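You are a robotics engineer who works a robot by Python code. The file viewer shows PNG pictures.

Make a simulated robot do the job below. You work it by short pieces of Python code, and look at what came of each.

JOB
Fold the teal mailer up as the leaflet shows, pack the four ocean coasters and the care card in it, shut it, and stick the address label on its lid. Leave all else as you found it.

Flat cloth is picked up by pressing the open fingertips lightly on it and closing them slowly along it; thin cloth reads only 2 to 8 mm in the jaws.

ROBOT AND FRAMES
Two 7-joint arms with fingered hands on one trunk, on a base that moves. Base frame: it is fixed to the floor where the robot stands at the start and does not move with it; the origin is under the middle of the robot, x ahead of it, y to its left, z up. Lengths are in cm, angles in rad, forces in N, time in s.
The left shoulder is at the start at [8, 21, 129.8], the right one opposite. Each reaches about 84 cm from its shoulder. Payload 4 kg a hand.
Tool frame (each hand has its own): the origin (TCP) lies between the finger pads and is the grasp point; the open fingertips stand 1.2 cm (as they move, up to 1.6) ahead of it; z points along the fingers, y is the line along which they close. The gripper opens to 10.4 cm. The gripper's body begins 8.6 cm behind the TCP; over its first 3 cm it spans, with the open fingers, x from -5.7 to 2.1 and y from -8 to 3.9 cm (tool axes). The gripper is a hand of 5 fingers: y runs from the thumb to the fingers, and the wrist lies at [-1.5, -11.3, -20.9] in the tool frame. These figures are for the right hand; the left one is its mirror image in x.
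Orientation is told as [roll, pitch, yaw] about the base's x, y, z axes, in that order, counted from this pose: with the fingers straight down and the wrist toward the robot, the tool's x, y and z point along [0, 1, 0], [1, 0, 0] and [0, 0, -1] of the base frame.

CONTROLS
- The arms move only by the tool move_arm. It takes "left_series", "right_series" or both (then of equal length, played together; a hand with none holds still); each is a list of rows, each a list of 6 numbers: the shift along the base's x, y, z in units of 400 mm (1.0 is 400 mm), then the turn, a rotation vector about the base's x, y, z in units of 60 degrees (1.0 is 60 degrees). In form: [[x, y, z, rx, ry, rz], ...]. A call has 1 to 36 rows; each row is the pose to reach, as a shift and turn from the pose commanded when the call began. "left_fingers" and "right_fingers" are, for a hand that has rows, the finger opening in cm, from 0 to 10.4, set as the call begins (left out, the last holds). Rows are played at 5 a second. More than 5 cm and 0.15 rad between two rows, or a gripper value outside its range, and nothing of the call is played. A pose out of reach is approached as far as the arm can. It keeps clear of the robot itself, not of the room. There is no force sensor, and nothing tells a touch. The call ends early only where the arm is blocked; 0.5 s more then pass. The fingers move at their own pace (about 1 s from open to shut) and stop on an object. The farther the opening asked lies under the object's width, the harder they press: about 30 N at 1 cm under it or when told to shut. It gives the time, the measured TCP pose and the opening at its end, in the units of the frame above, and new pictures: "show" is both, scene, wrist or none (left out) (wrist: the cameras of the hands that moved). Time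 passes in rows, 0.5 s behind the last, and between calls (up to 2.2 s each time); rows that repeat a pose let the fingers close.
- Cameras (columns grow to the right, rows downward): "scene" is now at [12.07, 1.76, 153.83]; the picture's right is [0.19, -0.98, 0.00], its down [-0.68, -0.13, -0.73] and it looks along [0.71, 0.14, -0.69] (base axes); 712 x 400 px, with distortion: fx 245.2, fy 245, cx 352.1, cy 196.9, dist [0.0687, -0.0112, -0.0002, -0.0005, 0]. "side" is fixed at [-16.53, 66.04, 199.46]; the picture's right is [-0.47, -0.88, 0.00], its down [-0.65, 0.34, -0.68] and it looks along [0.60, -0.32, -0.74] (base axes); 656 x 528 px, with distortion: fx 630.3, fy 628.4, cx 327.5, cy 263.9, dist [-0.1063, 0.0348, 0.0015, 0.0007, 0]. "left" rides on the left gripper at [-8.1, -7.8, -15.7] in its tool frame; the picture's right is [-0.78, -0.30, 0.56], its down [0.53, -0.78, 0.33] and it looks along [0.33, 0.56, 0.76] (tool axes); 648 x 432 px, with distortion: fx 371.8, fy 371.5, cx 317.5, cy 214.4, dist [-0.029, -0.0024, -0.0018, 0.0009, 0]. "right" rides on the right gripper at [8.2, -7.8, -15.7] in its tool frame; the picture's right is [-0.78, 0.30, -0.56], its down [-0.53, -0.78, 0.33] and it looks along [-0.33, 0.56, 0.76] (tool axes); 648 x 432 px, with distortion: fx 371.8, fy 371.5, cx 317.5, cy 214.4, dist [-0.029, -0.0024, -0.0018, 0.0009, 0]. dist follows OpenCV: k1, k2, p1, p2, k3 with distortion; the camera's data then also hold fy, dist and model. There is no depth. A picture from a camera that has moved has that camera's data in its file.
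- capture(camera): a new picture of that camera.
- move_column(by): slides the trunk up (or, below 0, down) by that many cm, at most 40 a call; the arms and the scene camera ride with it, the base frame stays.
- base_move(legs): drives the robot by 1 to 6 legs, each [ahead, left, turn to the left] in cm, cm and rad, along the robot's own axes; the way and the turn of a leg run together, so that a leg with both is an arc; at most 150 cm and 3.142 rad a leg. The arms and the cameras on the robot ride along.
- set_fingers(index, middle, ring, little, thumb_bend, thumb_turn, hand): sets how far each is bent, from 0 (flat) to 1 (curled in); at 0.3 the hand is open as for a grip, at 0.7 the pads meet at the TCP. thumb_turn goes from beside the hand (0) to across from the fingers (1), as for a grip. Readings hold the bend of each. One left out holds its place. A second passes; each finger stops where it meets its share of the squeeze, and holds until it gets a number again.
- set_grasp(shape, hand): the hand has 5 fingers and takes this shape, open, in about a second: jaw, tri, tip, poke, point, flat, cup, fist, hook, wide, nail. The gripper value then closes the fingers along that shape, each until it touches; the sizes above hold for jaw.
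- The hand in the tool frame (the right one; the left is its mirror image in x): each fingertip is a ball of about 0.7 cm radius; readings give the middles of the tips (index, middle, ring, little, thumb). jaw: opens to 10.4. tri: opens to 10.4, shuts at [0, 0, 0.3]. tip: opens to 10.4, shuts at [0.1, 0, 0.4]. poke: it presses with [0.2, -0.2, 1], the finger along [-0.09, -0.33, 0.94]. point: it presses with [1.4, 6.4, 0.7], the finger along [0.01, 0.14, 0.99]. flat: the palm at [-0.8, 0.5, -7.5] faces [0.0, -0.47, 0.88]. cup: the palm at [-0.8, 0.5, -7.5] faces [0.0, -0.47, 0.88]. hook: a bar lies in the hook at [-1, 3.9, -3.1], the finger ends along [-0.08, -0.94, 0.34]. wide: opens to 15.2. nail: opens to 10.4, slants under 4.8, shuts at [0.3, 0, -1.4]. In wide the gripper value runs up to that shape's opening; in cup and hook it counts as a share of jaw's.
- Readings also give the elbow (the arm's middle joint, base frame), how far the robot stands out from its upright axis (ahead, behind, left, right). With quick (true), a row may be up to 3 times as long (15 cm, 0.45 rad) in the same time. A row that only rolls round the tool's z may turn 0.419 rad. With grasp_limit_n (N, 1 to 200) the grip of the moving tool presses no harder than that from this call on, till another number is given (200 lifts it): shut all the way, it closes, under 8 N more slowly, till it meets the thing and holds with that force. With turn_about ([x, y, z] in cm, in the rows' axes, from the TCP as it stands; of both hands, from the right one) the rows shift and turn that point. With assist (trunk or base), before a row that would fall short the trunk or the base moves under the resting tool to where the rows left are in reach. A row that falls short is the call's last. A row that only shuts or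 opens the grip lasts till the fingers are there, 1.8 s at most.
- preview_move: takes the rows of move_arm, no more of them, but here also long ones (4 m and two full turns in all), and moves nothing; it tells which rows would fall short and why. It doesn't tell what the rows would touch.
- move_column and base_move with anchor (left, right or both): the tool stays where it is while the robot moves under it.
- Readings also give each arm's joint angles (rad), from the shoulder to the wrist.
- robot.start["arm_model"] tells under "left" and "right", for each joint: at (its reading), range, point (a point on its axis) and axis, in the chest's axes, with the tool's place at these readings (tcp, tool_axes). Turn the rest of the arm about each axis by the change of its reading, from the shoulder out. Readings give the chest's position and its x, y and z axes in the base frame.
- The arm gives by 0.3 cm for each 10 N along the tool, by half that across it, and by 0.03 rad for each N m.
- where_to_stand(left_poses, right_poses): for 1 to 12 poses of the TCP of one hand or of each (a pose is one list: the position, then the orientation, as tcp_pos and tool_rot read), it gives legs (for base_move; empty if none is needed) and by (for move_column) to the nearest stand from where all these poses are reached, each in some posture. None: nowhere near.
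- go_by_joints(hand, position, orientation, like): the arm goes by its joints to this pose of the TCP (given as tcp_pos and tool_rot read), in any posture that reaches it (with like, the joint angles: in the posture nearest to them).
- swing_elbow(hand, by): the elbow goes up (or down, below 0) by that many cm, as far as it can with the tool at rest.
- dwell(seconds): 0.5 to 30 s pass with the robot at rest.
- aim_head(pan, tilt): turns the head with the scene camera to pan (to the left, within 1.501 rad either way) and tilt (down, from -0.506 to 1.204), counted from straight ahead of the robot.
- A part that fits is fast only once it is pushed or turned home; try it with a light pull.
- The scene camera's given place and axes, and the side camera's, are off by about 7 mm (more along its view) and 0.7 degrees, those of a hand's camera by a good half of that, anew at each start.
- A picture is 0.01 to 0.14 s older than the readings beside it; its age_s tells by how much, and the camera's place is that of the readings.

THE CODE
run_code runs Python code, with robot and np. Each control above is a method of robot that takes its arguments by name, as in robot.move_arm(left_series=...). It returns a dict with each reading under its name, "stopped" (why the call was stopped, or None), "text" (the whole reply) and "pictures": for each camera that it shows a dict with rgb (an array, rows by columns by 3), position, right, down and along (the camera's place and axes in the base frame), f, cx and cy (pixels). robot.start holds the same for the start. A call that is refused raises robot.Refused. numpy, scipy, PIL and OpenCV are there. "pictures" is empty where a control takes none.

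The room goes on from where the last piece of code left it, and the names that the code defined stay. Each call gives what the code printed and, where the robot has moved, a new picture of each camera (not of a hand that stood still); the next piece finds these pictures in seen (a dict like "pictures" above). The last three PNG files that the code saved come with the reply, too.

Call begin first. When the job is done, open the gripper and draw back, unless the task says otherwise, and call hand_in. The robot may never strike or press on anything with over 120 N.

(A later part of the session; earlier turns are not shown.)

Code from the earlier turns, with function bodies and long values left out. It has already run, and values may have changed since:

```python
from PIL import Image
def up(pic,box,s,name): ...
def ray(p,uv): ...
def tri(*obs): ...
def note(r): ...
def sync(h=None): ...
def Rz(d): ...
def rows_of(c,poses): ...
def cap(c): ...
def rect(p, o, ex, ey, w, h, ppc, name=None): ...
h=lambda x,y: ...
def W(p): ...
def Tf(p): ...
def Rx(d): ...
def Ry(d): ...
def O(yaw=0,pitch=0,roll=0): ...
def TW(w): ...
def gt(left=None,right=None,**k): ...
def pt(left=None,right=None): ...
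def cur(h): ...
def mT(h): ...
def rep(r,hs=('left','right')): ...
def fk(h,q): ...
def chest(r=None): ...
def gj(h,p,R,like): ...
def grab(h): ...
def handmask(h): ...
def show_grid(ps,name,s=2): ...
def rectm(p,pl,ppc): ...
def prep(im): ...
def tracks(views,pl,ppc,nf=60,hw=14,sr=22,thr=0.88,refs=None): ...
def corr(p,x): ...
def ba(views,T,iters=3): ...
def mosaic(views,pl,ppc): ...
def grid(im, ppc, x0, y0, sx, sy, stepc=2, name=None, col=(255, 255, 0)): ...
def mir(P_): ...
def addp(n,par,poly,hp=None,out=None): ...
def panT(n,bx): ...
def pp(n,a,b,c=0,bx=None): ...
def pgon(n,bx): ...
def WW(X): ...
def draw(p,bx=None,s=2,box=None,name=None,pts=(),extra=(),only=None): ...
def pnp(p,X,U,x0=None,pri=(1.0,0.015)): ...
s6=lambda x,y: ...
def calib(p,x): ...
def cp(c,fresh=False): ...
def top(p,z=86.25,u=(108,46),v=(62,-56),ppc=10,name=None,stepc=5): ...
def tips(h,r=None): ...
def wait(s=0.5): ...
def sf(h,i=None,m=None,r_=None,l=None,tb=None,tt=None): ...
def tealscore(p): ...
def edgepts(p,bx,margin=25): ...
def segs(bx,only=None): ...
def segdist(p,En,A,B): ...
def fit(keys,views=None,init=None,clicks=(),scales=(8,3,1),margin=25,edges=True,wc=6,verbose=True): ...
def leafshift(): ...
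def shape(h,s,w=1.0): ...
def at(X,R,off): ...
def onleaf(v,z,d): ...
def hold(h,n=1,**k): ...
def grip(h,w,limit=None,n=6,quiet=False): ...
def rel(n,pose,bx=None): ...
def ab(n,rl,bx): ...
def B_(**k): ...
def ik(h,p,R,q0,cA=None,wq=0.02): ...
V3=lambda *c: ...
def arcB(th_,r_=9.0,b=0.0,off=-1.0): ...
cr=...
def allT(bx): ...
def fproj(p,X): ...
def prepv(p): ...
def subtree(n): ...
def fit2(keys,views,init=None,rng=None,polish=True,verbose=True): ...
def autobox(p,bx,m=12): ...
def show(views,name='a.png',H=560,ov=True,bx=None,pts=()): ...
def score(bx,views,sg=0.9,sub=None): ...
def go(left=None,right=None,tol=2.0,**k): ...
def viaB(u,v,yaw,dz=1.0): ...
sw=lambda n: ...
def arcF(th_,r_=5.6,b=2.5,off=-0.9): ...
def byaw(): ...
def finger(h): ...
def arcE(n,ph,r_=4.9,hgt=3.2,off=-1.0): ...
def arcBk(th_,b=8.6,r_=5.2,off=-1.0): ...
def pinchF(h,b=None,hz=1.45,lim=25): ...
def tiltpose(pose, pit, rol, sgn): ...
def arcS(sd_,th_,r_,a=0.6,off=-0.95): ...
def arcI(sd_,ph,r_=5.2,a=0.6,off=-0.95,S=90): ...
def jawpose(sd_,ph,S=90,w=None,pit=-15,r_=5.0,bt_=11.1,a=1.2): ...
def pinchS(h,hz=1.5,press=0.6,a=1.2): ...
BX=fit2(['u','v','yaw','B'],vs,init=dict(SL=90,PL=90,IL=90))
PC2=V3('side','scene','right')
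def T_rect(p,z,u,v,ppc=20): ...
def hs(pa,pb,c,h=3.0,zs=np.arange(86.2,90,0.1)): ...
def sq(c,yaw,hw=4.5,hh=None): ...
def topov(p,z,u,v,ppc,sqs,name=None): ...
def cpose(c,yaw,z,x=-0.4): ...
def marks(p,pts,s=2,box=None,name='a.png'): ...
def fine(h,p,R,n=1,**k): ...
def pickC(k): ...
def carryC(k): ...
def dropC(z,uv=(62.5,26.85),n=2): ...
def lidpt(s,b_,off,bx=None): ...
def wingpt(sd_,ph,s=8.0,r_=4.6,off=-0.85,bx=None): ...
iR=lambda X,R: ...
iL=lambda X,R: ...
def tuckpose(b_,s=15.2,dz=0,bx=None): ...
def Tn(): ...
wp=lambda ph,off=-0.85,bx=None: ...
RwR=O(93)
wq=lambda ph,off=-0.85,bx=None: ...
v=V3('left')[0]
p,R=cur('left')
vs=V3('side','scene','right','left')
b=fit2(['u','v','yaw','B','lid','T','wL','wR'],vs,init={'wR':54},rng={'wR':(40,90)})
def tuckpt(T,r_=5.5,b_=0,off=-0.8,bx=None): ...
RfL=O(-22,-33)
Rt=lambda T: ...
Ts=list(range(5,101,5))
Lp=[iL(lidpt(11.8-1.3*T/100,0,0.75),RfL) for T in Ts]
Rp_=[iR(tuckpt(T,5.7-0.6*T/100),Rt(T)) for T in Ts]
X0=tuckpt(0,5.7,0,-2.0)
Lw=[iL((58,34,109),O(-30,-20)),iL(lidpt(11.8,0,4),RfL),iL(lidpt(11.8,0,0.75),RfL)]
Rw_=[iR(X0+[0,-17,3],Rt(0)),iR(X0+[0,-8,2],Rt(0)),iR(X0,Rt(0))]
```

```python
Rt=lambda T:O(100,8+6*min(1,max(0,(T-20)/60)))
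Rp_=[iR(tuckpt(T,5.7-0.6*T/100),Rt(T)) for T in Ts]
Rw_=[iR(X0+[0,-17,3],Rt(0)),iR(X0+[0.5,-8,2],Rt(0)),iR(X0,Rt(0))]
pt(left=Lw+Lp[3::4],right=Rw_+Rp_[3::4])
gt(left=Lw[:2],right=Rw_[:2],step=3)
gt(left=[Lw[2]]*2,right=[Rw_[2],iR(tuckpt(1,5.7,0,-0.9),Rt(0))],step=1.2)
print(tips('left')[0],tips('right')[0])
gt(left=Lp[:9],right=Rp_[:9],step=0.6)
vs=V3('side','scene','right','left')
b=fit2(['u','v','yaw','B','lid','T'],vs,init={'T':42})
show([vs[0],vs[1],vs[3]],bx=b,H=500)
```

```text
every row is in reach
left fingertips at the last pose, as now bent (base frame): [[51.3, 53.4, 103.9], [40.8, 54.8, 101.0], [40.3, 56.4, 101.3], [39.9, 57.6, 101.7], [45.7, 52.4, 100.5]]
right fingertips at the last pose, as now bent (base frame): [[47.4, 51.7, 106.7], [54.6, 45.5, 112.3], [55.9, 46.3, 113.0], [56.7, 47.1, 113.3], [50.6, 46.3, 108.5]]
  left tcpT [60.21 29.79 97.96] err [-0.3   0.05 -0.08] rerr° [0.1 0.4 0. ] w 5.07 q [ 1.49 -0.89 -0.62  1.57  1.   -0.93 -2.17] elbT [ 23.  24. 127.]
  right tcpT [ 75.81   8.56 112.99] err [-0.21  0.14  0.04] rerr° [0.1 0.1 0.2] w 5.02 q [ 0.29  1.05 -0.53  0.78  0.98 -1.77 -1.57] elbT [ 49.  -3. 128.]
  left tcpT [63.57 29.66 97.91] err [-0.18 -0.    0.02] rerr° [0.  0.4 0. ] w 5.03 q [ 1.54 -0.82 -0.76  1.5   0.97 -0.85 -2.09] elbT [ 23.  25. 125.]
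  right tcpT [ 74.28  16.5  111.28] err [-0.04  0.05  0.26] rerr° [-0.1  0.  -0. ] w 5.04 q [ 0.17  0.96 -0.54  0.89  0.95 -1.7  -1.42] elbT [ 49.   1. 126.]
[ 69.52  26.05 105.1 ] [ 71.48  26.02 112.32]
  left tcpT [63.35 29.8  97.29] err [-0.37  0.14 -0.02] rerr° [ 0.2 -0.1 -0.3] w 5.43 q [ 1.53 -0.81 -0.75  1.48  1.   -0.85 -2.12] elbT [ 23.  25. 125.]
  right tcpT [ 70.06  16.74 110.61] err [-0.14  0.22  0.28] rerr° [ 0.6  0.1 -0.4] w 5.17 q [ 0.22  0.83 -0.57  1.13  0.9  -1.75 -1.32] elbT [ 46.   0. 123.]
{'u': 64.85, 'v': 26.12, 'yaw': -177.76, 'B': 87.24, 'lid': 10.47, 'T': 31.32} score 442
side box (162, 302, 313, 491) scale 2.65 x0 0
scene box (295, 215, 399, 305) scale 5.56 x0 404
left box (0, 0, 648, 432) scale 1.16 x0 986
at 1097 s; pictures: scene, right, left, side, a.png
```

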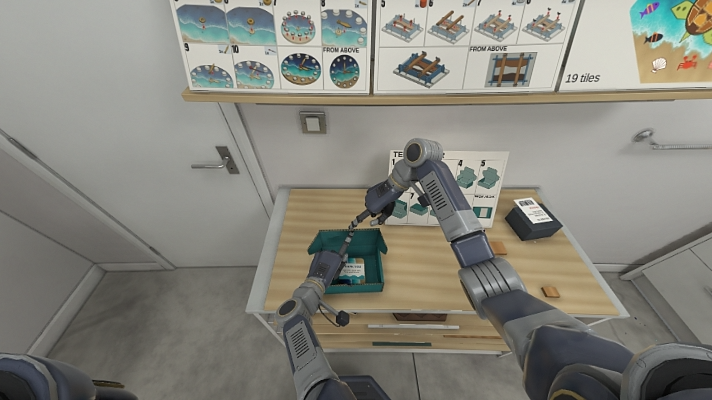

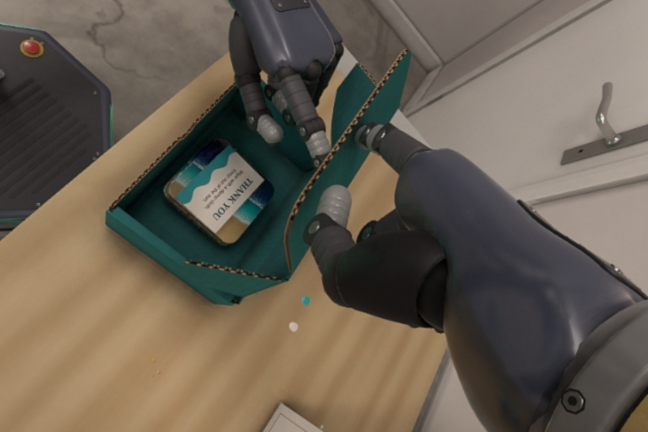

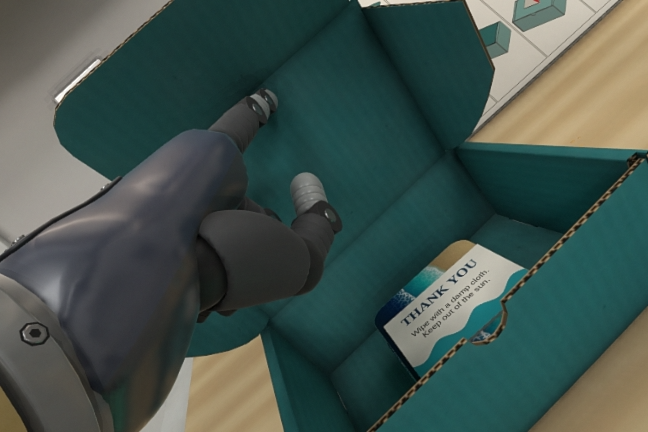

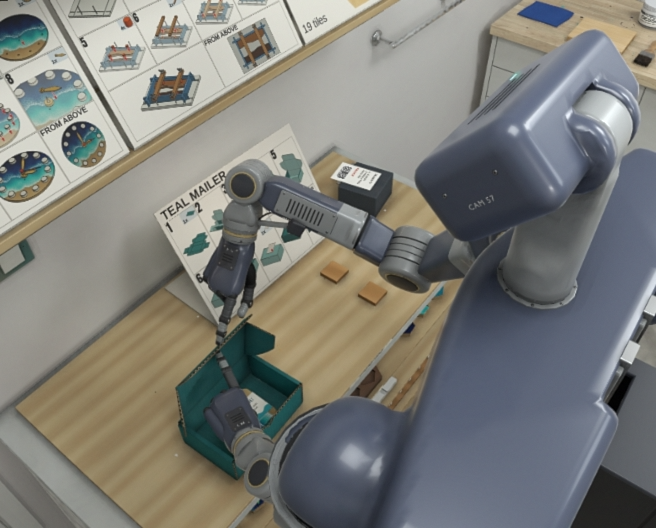

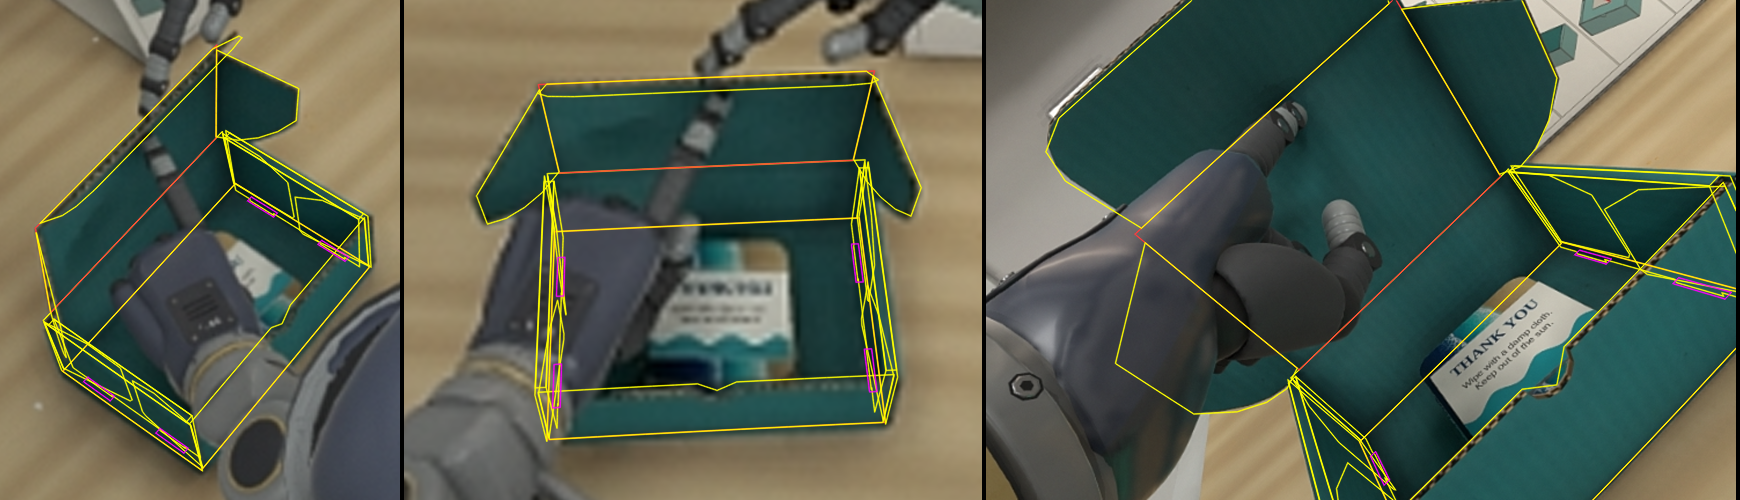

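```python
BX.update(b)
print(lidpt(11.2,0,0.75),tips('left')[0],tuckpt(31,5.5),tips('right')[0])
Ts=list(range(36,77,5))
Lp=[iL(lidpt(11.2-0.6*(T-31)/45,0,0.7),O(-24,-33-7*(T-31)/45)) for T in Ts]
Rp_=[iR(tuckpt(T,5.5-0.3*(T-31)/45),Rt(T+10)) for T in Ts]
pt(left=Lp,right=Rp_)
gt(left=Lp,right=Rp_,step=0.6)
vs=V3('side','scene','right','left')
b=fit2(['u','v','yaw','B','lid','T'],vs,init={'T':72})
show([vs[0],vs[2],vs[3]],bx=b,H=460)
```

```text
[ 69.64  26.31 104.44] [ 69.    25.97 105.14] [ 67.34  26.22 111.07] [ 67.37  26.53 111.57]
every row is in reach
left fingertips at the last pose, as now bent (base frame): [[51.4, 52.7, 104.7], [41.5, 55.6, 99.7], [41.0, 57.2, 99.9], [40.5, 58.4, 100.3], [46.3, 53.0, 99.7]]
right fingertips at the last pose, as now bent (base frame): [[48.2, 52.0, 107.7], [54.5, 45.5, 113.5], [55.8, 46.2, 114.1], [56.7, 47.1, 114.5], [50.5, 46.3, 109.7]]
  left tcpT [64.82 29.83 95.72] err [-0.16  0.06 -0.01] rerr° [ 0.1  0.4 -0.1] w 5.16 q [ 1.58 -0.68 -0.78  1.3   1.21 -0.93 -2.27] elbT [ 24.  28. 122.]
  right tcpT [ 67.81  16.71 107.78] err [-0.19  0.16  0.12] rerr° [-0.  0. -0.] w 5.07 q [ 0.24  0.73 -0.62  1.22  0.81 -1.73 -1.3 ] elbT [ 44.   0. 121.]
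{'u': 65.82, 'v': 27.37, 'yaw': -171.31, 'B': 82.26, 'lid': 6.51, 'T': 64.42} score 428
side box (143, 302, 303, 492) scale 2.42 x0 0
right box (0, 0, 648, 432) scale 1.06 x0 391
left box (0, 0, 648, 432) scale 1.06 x0 1085
at 1101 s; pictures: scene, right, left, side, a.png
```

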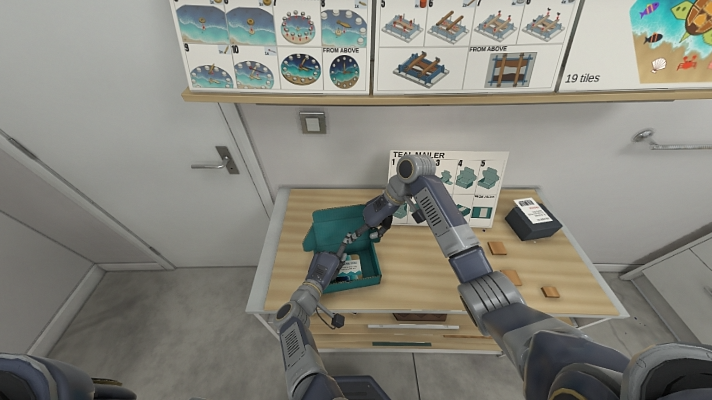

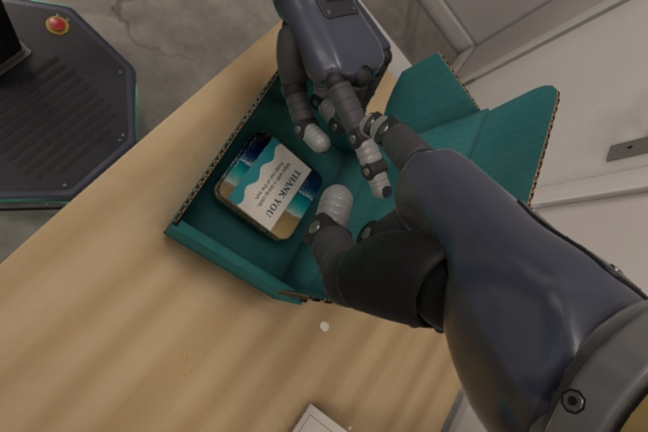

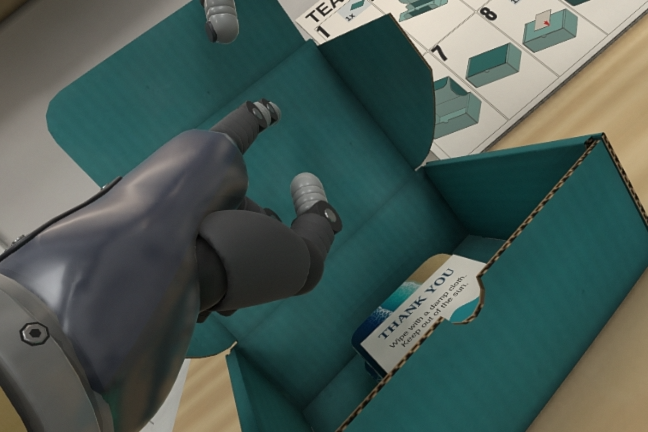

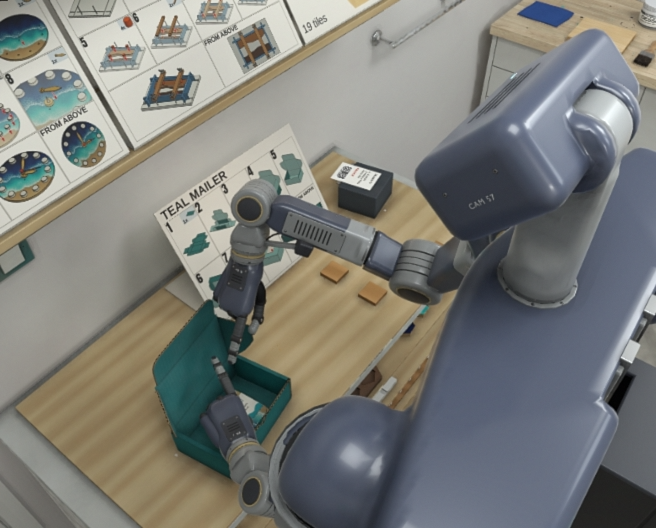

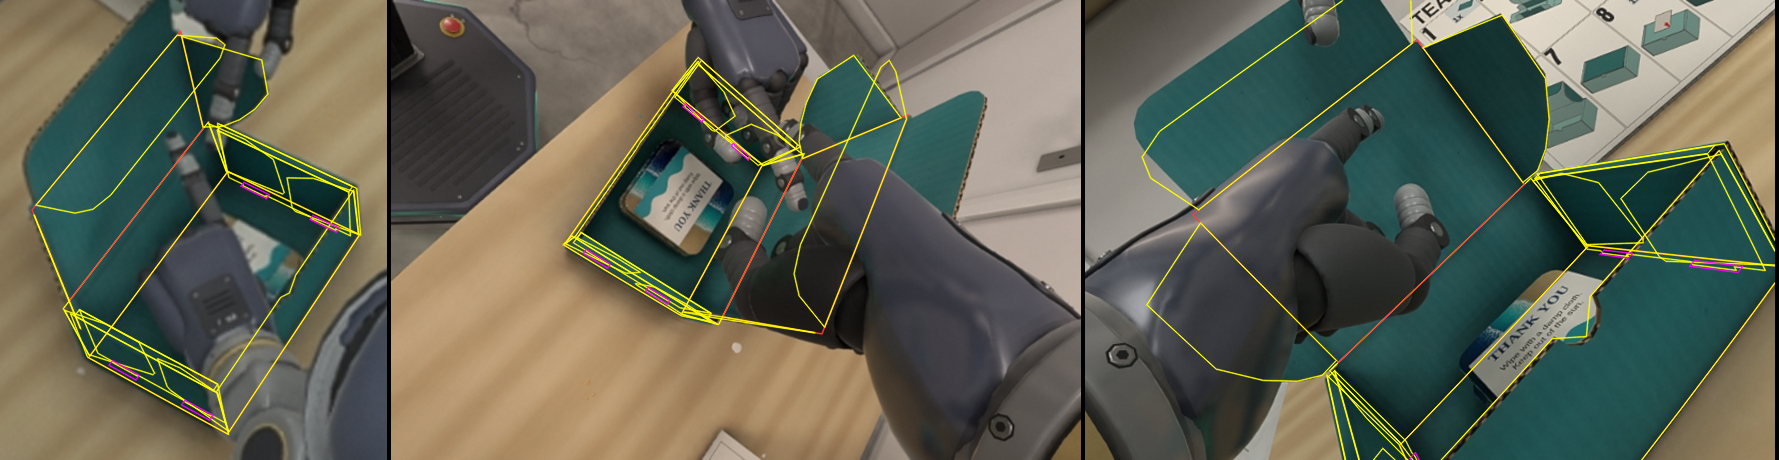

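```python
p,R=cur('right');pl,Rl_=cur('left')
gt(right=[(p+[0,-3,4],R),(p+[2,-14,9],R)],left=[(pl+[-1,0,0],Rl_),(pl+[-2,1,0],Rl_)],step=2)
vs=V3('side','scene','right','left')
b=fit2(['u','v','yaw','B','lid','T','wL','wR'],vs,init={**b,'T':15},rng={'T':(0,50)})
show([vs[0],vs[2],vs[3]],bx=b,H=460)
```

```text
left tcpT [62.87 30.74 95.67] err [-0.11 -0.03 -0.06] rerr° [ 0.1  0.4 -0.1] w 5.16 q [ 1.52 -0.69 -0.69  1.35  1.22 -0.97 -2.27] elbT [ 23.  28. 123.]
  right tcpT [ 69.87   2.75 116.76] err [-0.13  0.2   0.1 ] rerr° [ 0.1  0.1 -0. ] w 5.07 q [ 0.6   1.02 -0.8   1.18  1.14 -1.89 -1.41] elbT [ 45.  -9. 128.]
{'u': 65.85, 'v': 27.37, 'yaw': -170.97, 'B': 82.24, 'lid': 6.19, 'T': 4.66, 'wL': 56.82, 'wR': 70.9} score 599
side box (140, 286, 303, 492) scale 2.23 x0 0
right box (0, 0, 648, 432) scale 1.06 x0 368
left box (0, 0, 648, 432) scale 1.06 x0 1062
at 1103 s; pictures: scene, right, left, side, a.png
```

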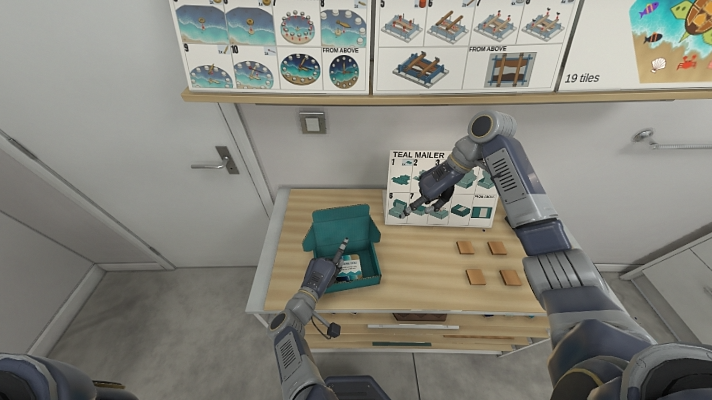

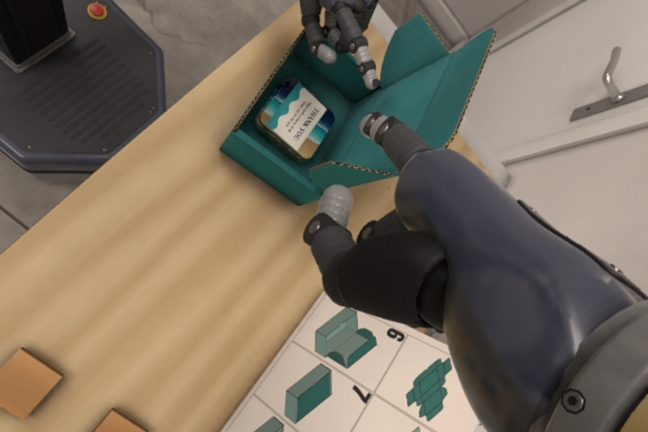

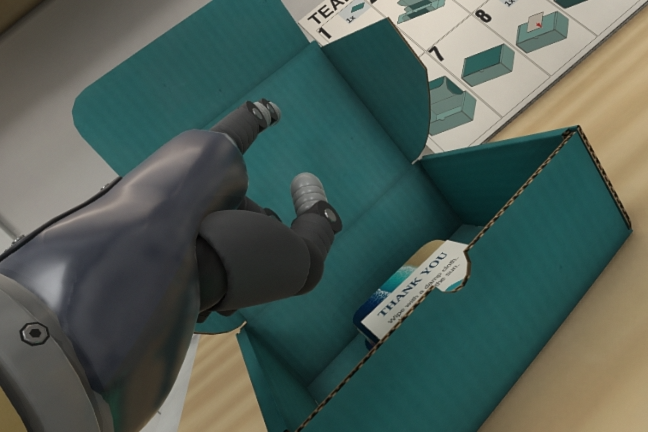

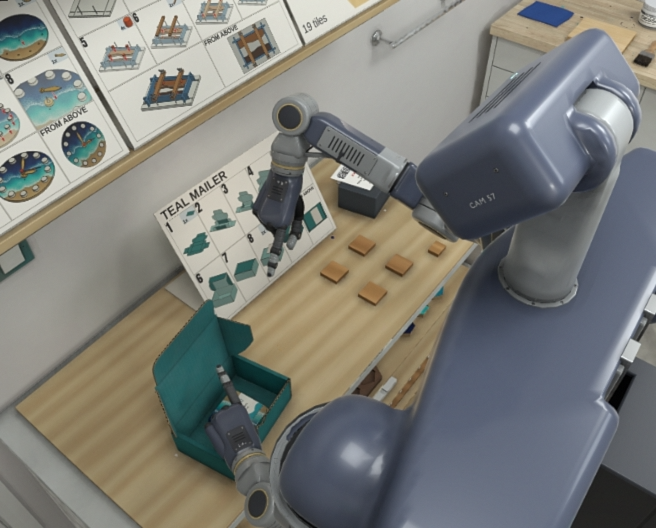

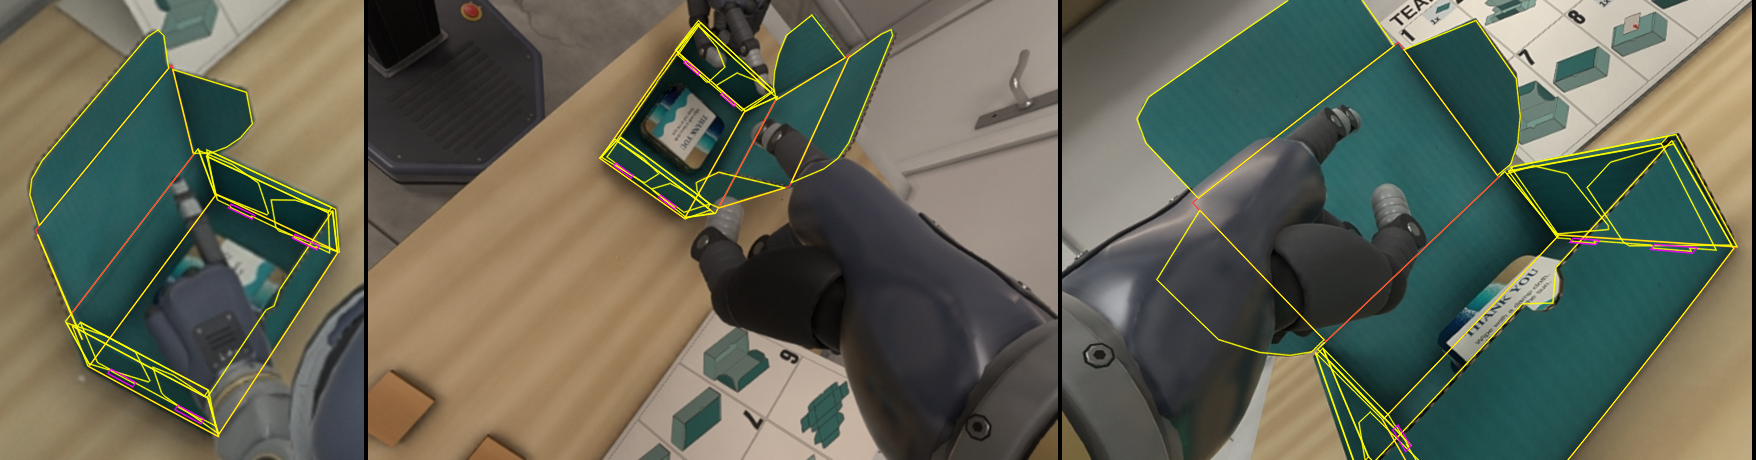

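```python
BX.update(b)
yb=lambda:BX['yaw']+180
Rt=lambda T:O(100+yb(),10+6*min(1,max(0,(T-20)/60)))
RfL=O(-22+yb(),-42)
Xf=lidpt(11.0,0,1.0)
X0=tuckpt(3,4.2,0,-2.2)
Lw=[iL(lidpt(11.0,0,3),RfL),iL(Xf,RfL)]
Rw_=[iR(X0+[1.5,-12,4],Rt(0)),iR(X0+[1,-6,2],Rt(0))]
pt(left=Lw,right=Rw_)
gt(left=Lw,right=Rw_,step=2)
gt(right=[iR(X0,Rt(0)),iR(tuckpt(4,4.2,0,-0.9),Rt(0))],step=1.2)
print(tips('left')[0],Xf,tips('right')[0],tuckpt(4,4.2,0,-0.9))
# arc about the crease as it will stand with the lid leaning 8 deg more
cr=lidpt(12.95,0,0);fw=Rz(yb())@np.array([-1.,0,0]);upv=np.array([0,0,1.])
def arcT(A,r_=4.2,off=0.8,c=None):
    A=np.radians(A);c=cr if c is None else c
    return c+r_*(np.sin(A)*fw+np.cos(A)*upv)+off*(-np.cos(A)*fw+np.sin(A)*upv)
gt(right=[iR(arcT(A,c=cr+min(1,A/40)*(0.5*fw-0.3*upv)),Rt(A)) for A in range(8,59,5)],step=0.6)
vs=V3('side','scene','right','left')
b=fit2(['u','v','yaw','B','lid','T'],vs,init={'T':48,'u':BX['u']+2,'lid':12})
show([vs[0],vs[2],vs[3]],bx=b,H=460)
def local(n,X,bx):
    R,t=panT(n,bx);return (R.T@(np.array(X)-t)).round(2)
print(local('T',tips('right')[0],b),local('lid',tips('left')[0],b))
```

```text
right hand would fall short: row 1 (row 1: joint 4 at its end (1 is at the shoulder); short by 0.5 cm and 0.0 rad; another posture of the arm reaches the last pose; with assist the robot looks for a place from which the rows are in reach)
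left fingertips at the last pose, as now bent (base frame): [[53.2, 57.0, 104.4], [43.2, 56.9, 99.9], [42.4, 58.3, 100.1], [41.7, 59.4, 100.4], [48.4, 55.3, 100.1]]
right fingertips at the last pose, as now bent (base frame): [[59.3, 53.9, 112.8], [67.6, 48.6, 117.8], [68.8, 49.5, 118.4], [69.6, 50.5, 118.8], [63.4, 48.9, 114.1]]
STOPPED: stopped in row 7 (right hand): the arm was blocked; the commanded pose is now the measured one

  left tcpT [64.65 30.65 95.99] err [-2.98 -0.22 -0.1 ] rerr° [ 0.3  0.8 -3.3] w 5.16 q [ 1.58 -0.76 -0.7   1.31  1.33 -0.89 -2.42] elbT [ 24.  26. 124.]
  right tcpT [ 78.13   6.64 114.74] err [-3.09 -7.34  2.82] rerr° [-1.  -0.  -2.4] w 5.07 q [ 0.29  1.24 -0.77  0.56  1.17 -1.74 -1.72] elbT [ 52.  -4. 134.]
Traceback (most recent call last):
  File "code137", line 10, in <module>
    gt(left=Lw,right=Rw_,step=2)
    ~~^^^^^^^^^^^^^^^^^^^^^^^^^^
  File "code11", line 9, in gt
    def gt(left=None,right=None,**k): return go(left=TW(left),right=TW(right),**k)
                                             ~~^^^^^^^^^^^^^^^^^^^^^^^^^^^^^^^^^^^
  File "code50", line 4, in go
    r=_go(left=left,right=right,**k)
  File "code4", line 44, in go
    raise RuntimeError('stopped')
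RuntimeError: stopped
at 1105 s; pictures: scene, right, left, side
```

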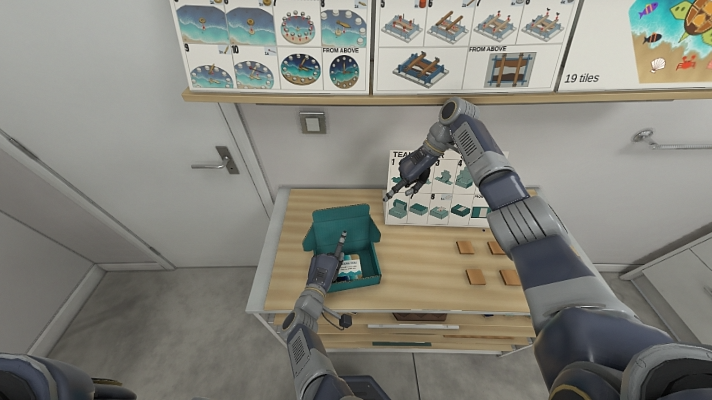

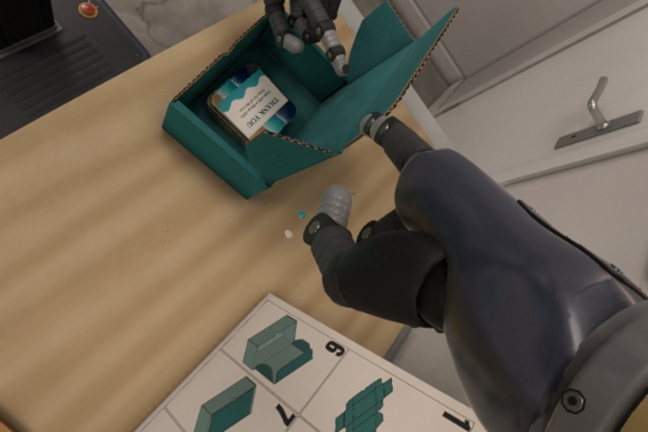

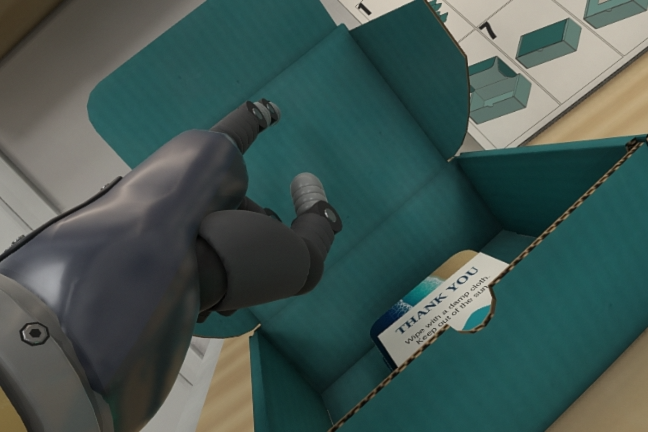

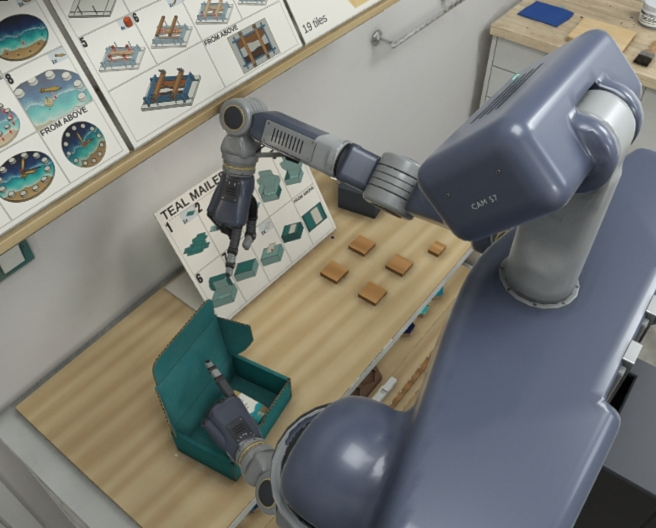

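```python
sync()
p,R=cur('right');print('wrist',p+R@np.array([-1.5,-11.3,-20.9]))
gt(right=[(p+[-5,0,-1],R),(p+[-12,-2,-2],O(90,0))],step=2)
vs=V3('side','scene')
up(vs[1],(160,0,712,130),2.5,'a.png');up(vs[0],(0,0,420,270),3,'b.png')
d=np.abs(vs[0]['rgb'].astype(int)-PC2[0]['rgb'].astype(int)).sum(2);Image.fromarray(np.clip(d*2,0,255).astype('uint8')).save('c.png')
leafshift()
```

```text
wrist [ 81.71   0.27 137.4 ]
  right tcpT [ 66.23   4.72 112.59] err [ 0.1   0.07 -0.15] rerr° [ 0.2 -0.1 -0. ] w 5.07 q [ 0.72  0.76 -0.72  1.32  1.18 -1.82 -1.35] elbT [ 40.  -8. 122.]
leaflet shift [(0.0, 0.1), (0.1, -0.1), (0.1, 0.0), (0.1, -0.1), None]
at 1107 s; pictures: scene, right, side, a.png, b.png, c.png
```

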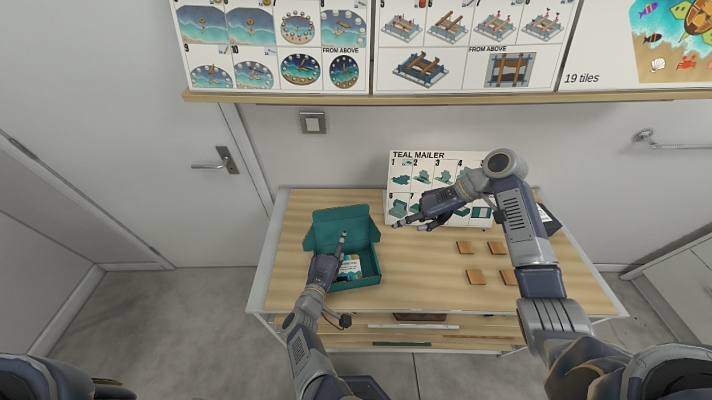

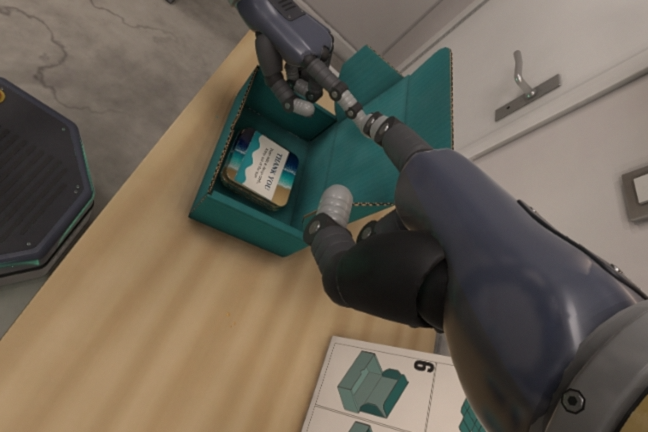

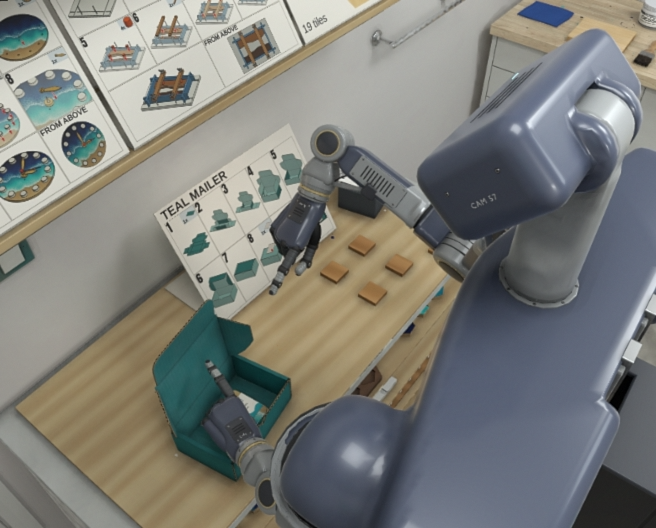

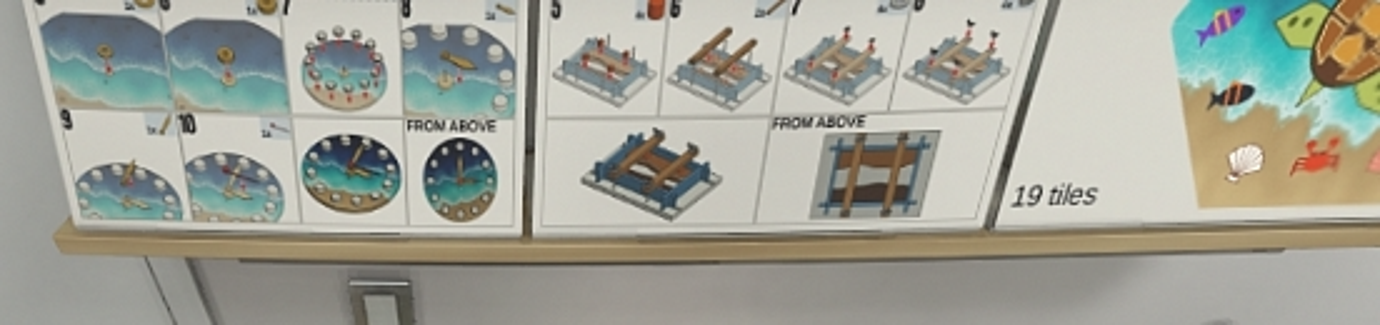

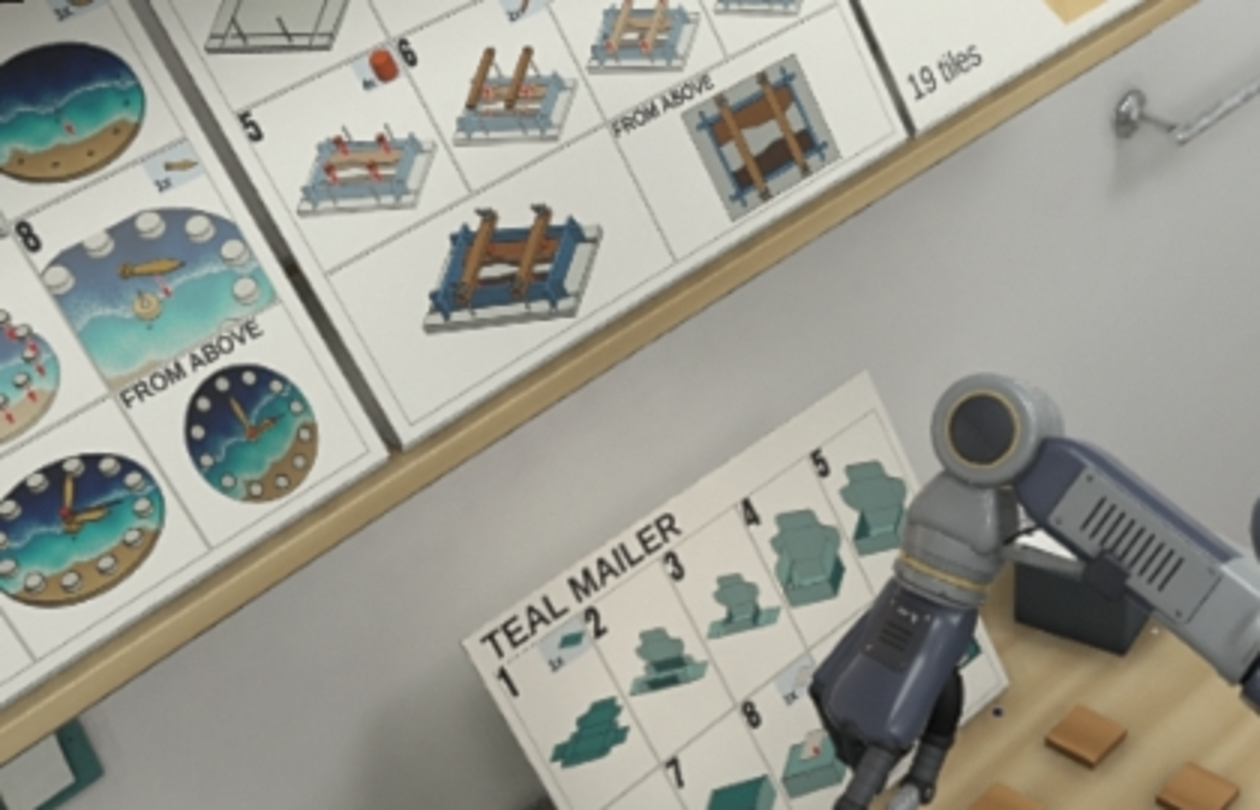

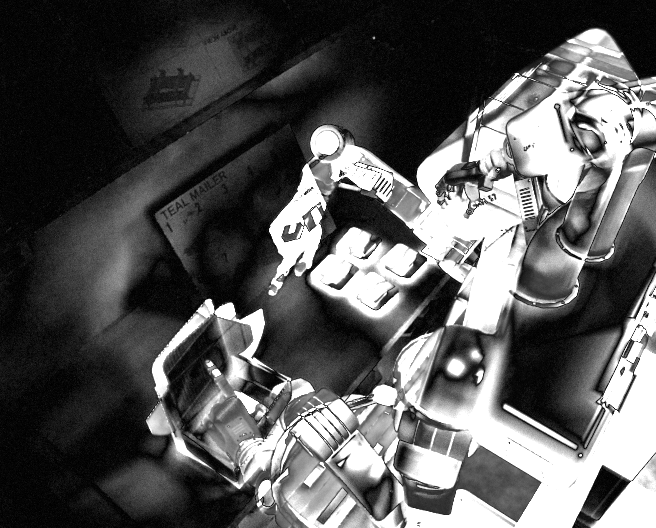

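```python
sd_,sc_=vs
for a,b_ in (((398/3,450/3),(160+530/2.5,238/2.5)),((915/3,138/3),(160+990/2.5,231/2.5))):
    X,e=tri((sd_,a),(sc_,b_));print(Tf(X).round(1),e)
# lower front edge as the cut of two view planes
def plane(p,uv1,uv2):
    o,d1=ray(p,uv1);_,d2=ray(p,uv2);n=np.cross(d1,d2);return n/np.linalg.norm(n),o
n1,o1=plane(sd_,(0,768/3),(1195/3,2/3))
for uv in ((160+530/2.5,257/2.5),(160+990/2.5,251/2.5)):
    o,d=ray(sc_,uv);t=((o1-o)@n1)/(d@n1);print(Tf(o+t*d).round(1))
print(Rw_[0][0],Rw_[0][0]+Rw_[0][1]@np.array([-1.5,-11.3,-20.9]))
```

```text
[ 86.8  20.3 139.8] [0.05, 0.05]
[ 85.9 -22.6 139.9] [0.09, 0.09]
[ 83.4  20.5 139.7]
[ 83.5 -21.8 139.4]
[ 81.72   7.98 113.92] [ 85.58   1.38 136.46]
at 1107 s; pictures: none, as the robot has not moved
```

```python
WR=lambda h,pr:pr[0]+pr[1]@np.array([-1.5 if h=='right' else 1.5,-11.3,-20.9])
_gt0=gt
def gt(left=None,right=None,**k):
    for h,w in(('left',left),('right',right)):
        for p,R in (w or []):
            R=cur(h)[1] if R is None else R
            x=WR(h,(np.array(p,float),R))
            if x[0]>78.5 and x[2]>130.5: raise RuntimeError('wrist near shelf %s'%x)
    return _gt0(left=left,right=right,**k)
Rd=O(-35,28)
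Xa=pp('base',4.6,3.8,5.6)
print(Xa)
w=[iL((62,29,104),O(-25,-20)),iL(Xa+[0,0,8],Rd),iL(Xa,Rd),iL(Xa+[-6.3,0,0],Rd)]
pt(left=w)
gt(right=[((60,-2,112),O(80,0))],step=3)
gt(left=w[:2],step=2.5)
gt(left=[w[2]],step=1.5)
gt(left=[iL(Xa+[-3.5,0,0],Rd)],step=0.5)
vs=V3('side','scene','right','left')
b=fit2(['u','v','yaw','B','lid','T'],vs,init={'u':BX['u']-2.3,'yaw':-175})
show([vs[0],vs[2],vs[3]],bx=b,H=460)
```

```text
[61.9  22.9  91.95]
every row is in reach
left fingertips at the last pose, as now bent (base frame): [[40.4, 44.6, 92.1], [33.2, 47.9, 99.7], [33.5, 49.5, 100.3], [33.9, 50.7, 100.8], [34.6, 45.0, 95.4]]
  right tcpT [ 60.01  -2.06 112.01] err [ 0.01 -0.06  0.01] rerr° [ 0.1 -0.1  0.2] w 5.07 q [ 1.11  0.66 -0.87  1.53  1.2  -1.85 -1.32] elbT [ 32. -11. 120.]
  left tcpT [ 54.76  29.56 102.4 ] err [0.11 0.12 0.13] rerr° [-0.   0.2  0.3] w 5.16 q [ 1.67 -0.93 -1.46  1.61 -0.81 -1.39 -0.82] elbT [ 26.  24. 127.]
  left tcpT [54.72 29.44 94.27] err [ 0.07 -0.01 -0.  ] rerr° [-0.2  0.1  0.3] w 5.16 q [ 1.68 -0.76 -1.42  1.4  -0.67 -1.23 -0.74] elbT [ 26.  27. 123.]
  left tcpT [51.27 29.31 94.44] err [ 0.12 -0.14  0.17] rerr° [-0.2 -0.1  0.6] w 5.31 q [ 1.5  -0.75 -1.31  1.51 -0.63 -1.23 -0.72] elbT [ 22.  27. 123.]
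{'u': 63.94, 'v': 26.78, 'yaw': -175.57, 'B': 83.99, 'lid': 3.17, 'T': 8.15} score 459
side box (150, 288, 314, 496) scale 2.21 x0 0
right box (0, 0, 648, 432) scale 1.06 x0 367
left box (0, 0, 648, 432) scale 1.06 x0 1061
at 1114 s; pictures: scene, right, left, side, a.png
```

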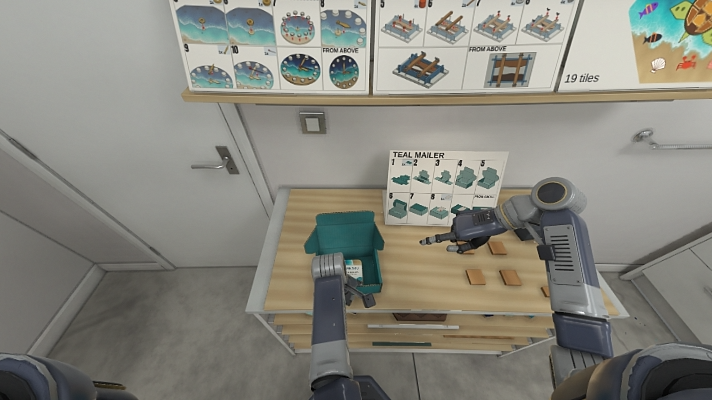

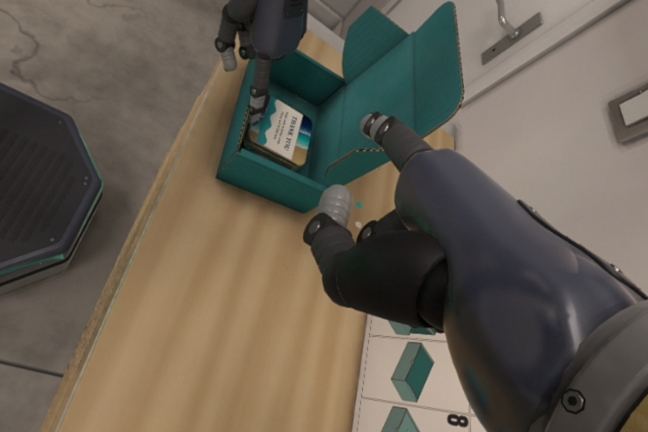

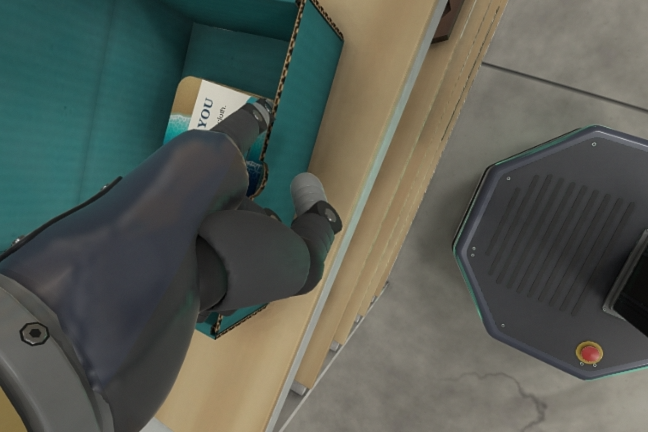

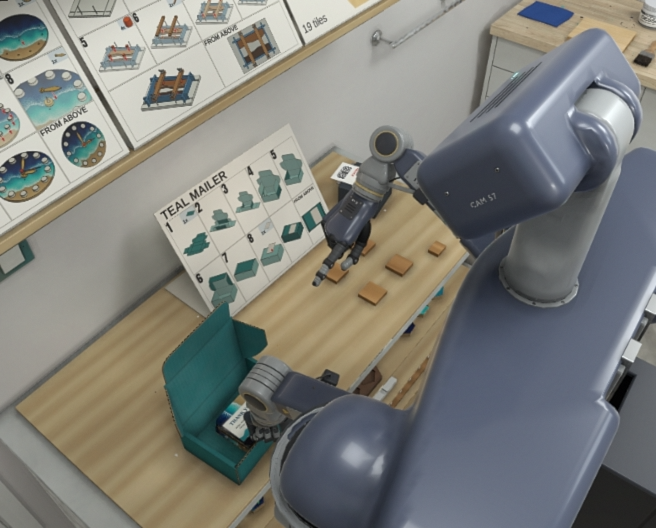

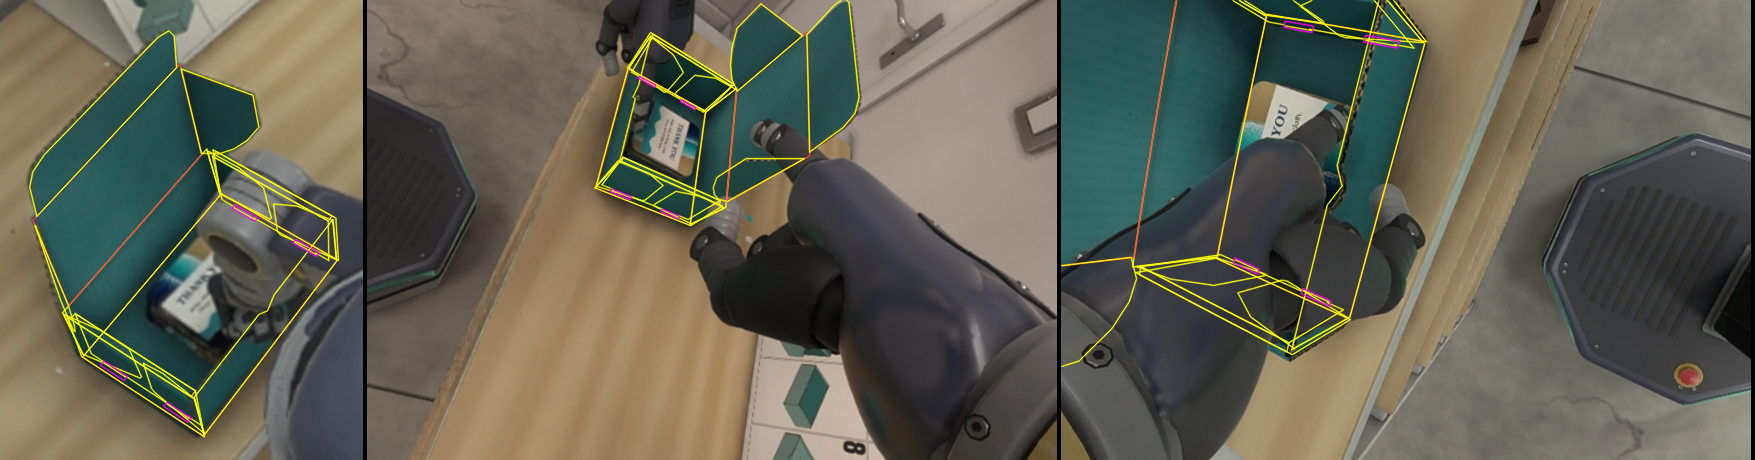

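```python
gt(left=[iL(Xa+[-5.7,0,0],Rd)],step=0.5)
gt(left=[iL(Xa+[-5.0,0,0.3],Rd),iL(Xa+[-4.5,0,8],Rd)],step=1.2)
gt(left=[iL((58,36,106),O(-35,-5)),iL((58,44,108),O(-40,-20))],step=2.5)
r=robot.swing_elbow(hand='left',by=-6);note(r);print(r['text'][:200]);rep(r,['left'])
vs=V3('side','scene','right','left')
b=fit2(['u','v','yaw','B','lid','T','F'],vs,init={**b,'u':61.9,'yaw':-179})
show([vs[0],vs[2],vs[3]],bx=b,H=460)
```

```text
left tcpT [49.04 29.56 94.4 ] err [0.09 0.11 0.13] rerr° [-0.2 -0.1  0.5] w 5.08 q [ 1.39 -0.75 -1.23  1.58 -0.61 -1.22 -0.71] elbT [ 20.  27. 123.]
  left tcpT [ 50.23  29.39 102.42] err [ 0.07 -0.06  0.15] rerr° [-0.1 -0.   0.1] w 5.08 q [ 1.46 -0.85 -1.39  1.75 -0.72 -1.44 -0.76] elbT [ 21.  25. 125.]
  left tcpT [ 52.63  50.23 102.43] err [0.14 0.02 0.08] rerr° [ 0. -0.  0.] w 5.08 q [ 1.44 -0.29 -0.47  1.82  0.86 -1.66 -1.64] elbT [ 23.  38. 117.]
time_s: 1121.5
left_tcp_pos: [25.88, 67.97, 102.43]
left_tool_rot: [-0.001, -0.347, -0.253]
left_gripper_width: 5.08
left_shape: fingers
left_bend: [0.0, 1.0, 1.0, 1.0, 0.98, 0.87]
left_fingertips: [[
  left tcpT [ 52.62  50.21 102.43] err [0.13 0.   0.08] rerr° [ 0.   0.1 -0. ] w 5.08 q [ 1.44 -0.29 -0.47  1.82  0.86 -1.66 -1.64] elbT [ 23.  38. 117.]
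{'u': 61.66, 'v': 26.72, 'yaw': -183.75, 'B': 84.67, 'lid': 2.79, 'T': 9.68, 'F': 93.36} score 643
side box (160, 294, 326, 502) scale 2.21 x0 0
right box (0, 0, 648, 432) scale 1.06 x0 371
left box (0, 0, 648, 432) scale 1.06 x0 1065
at 1122 s; pictures: scene, left, side, a.png
```

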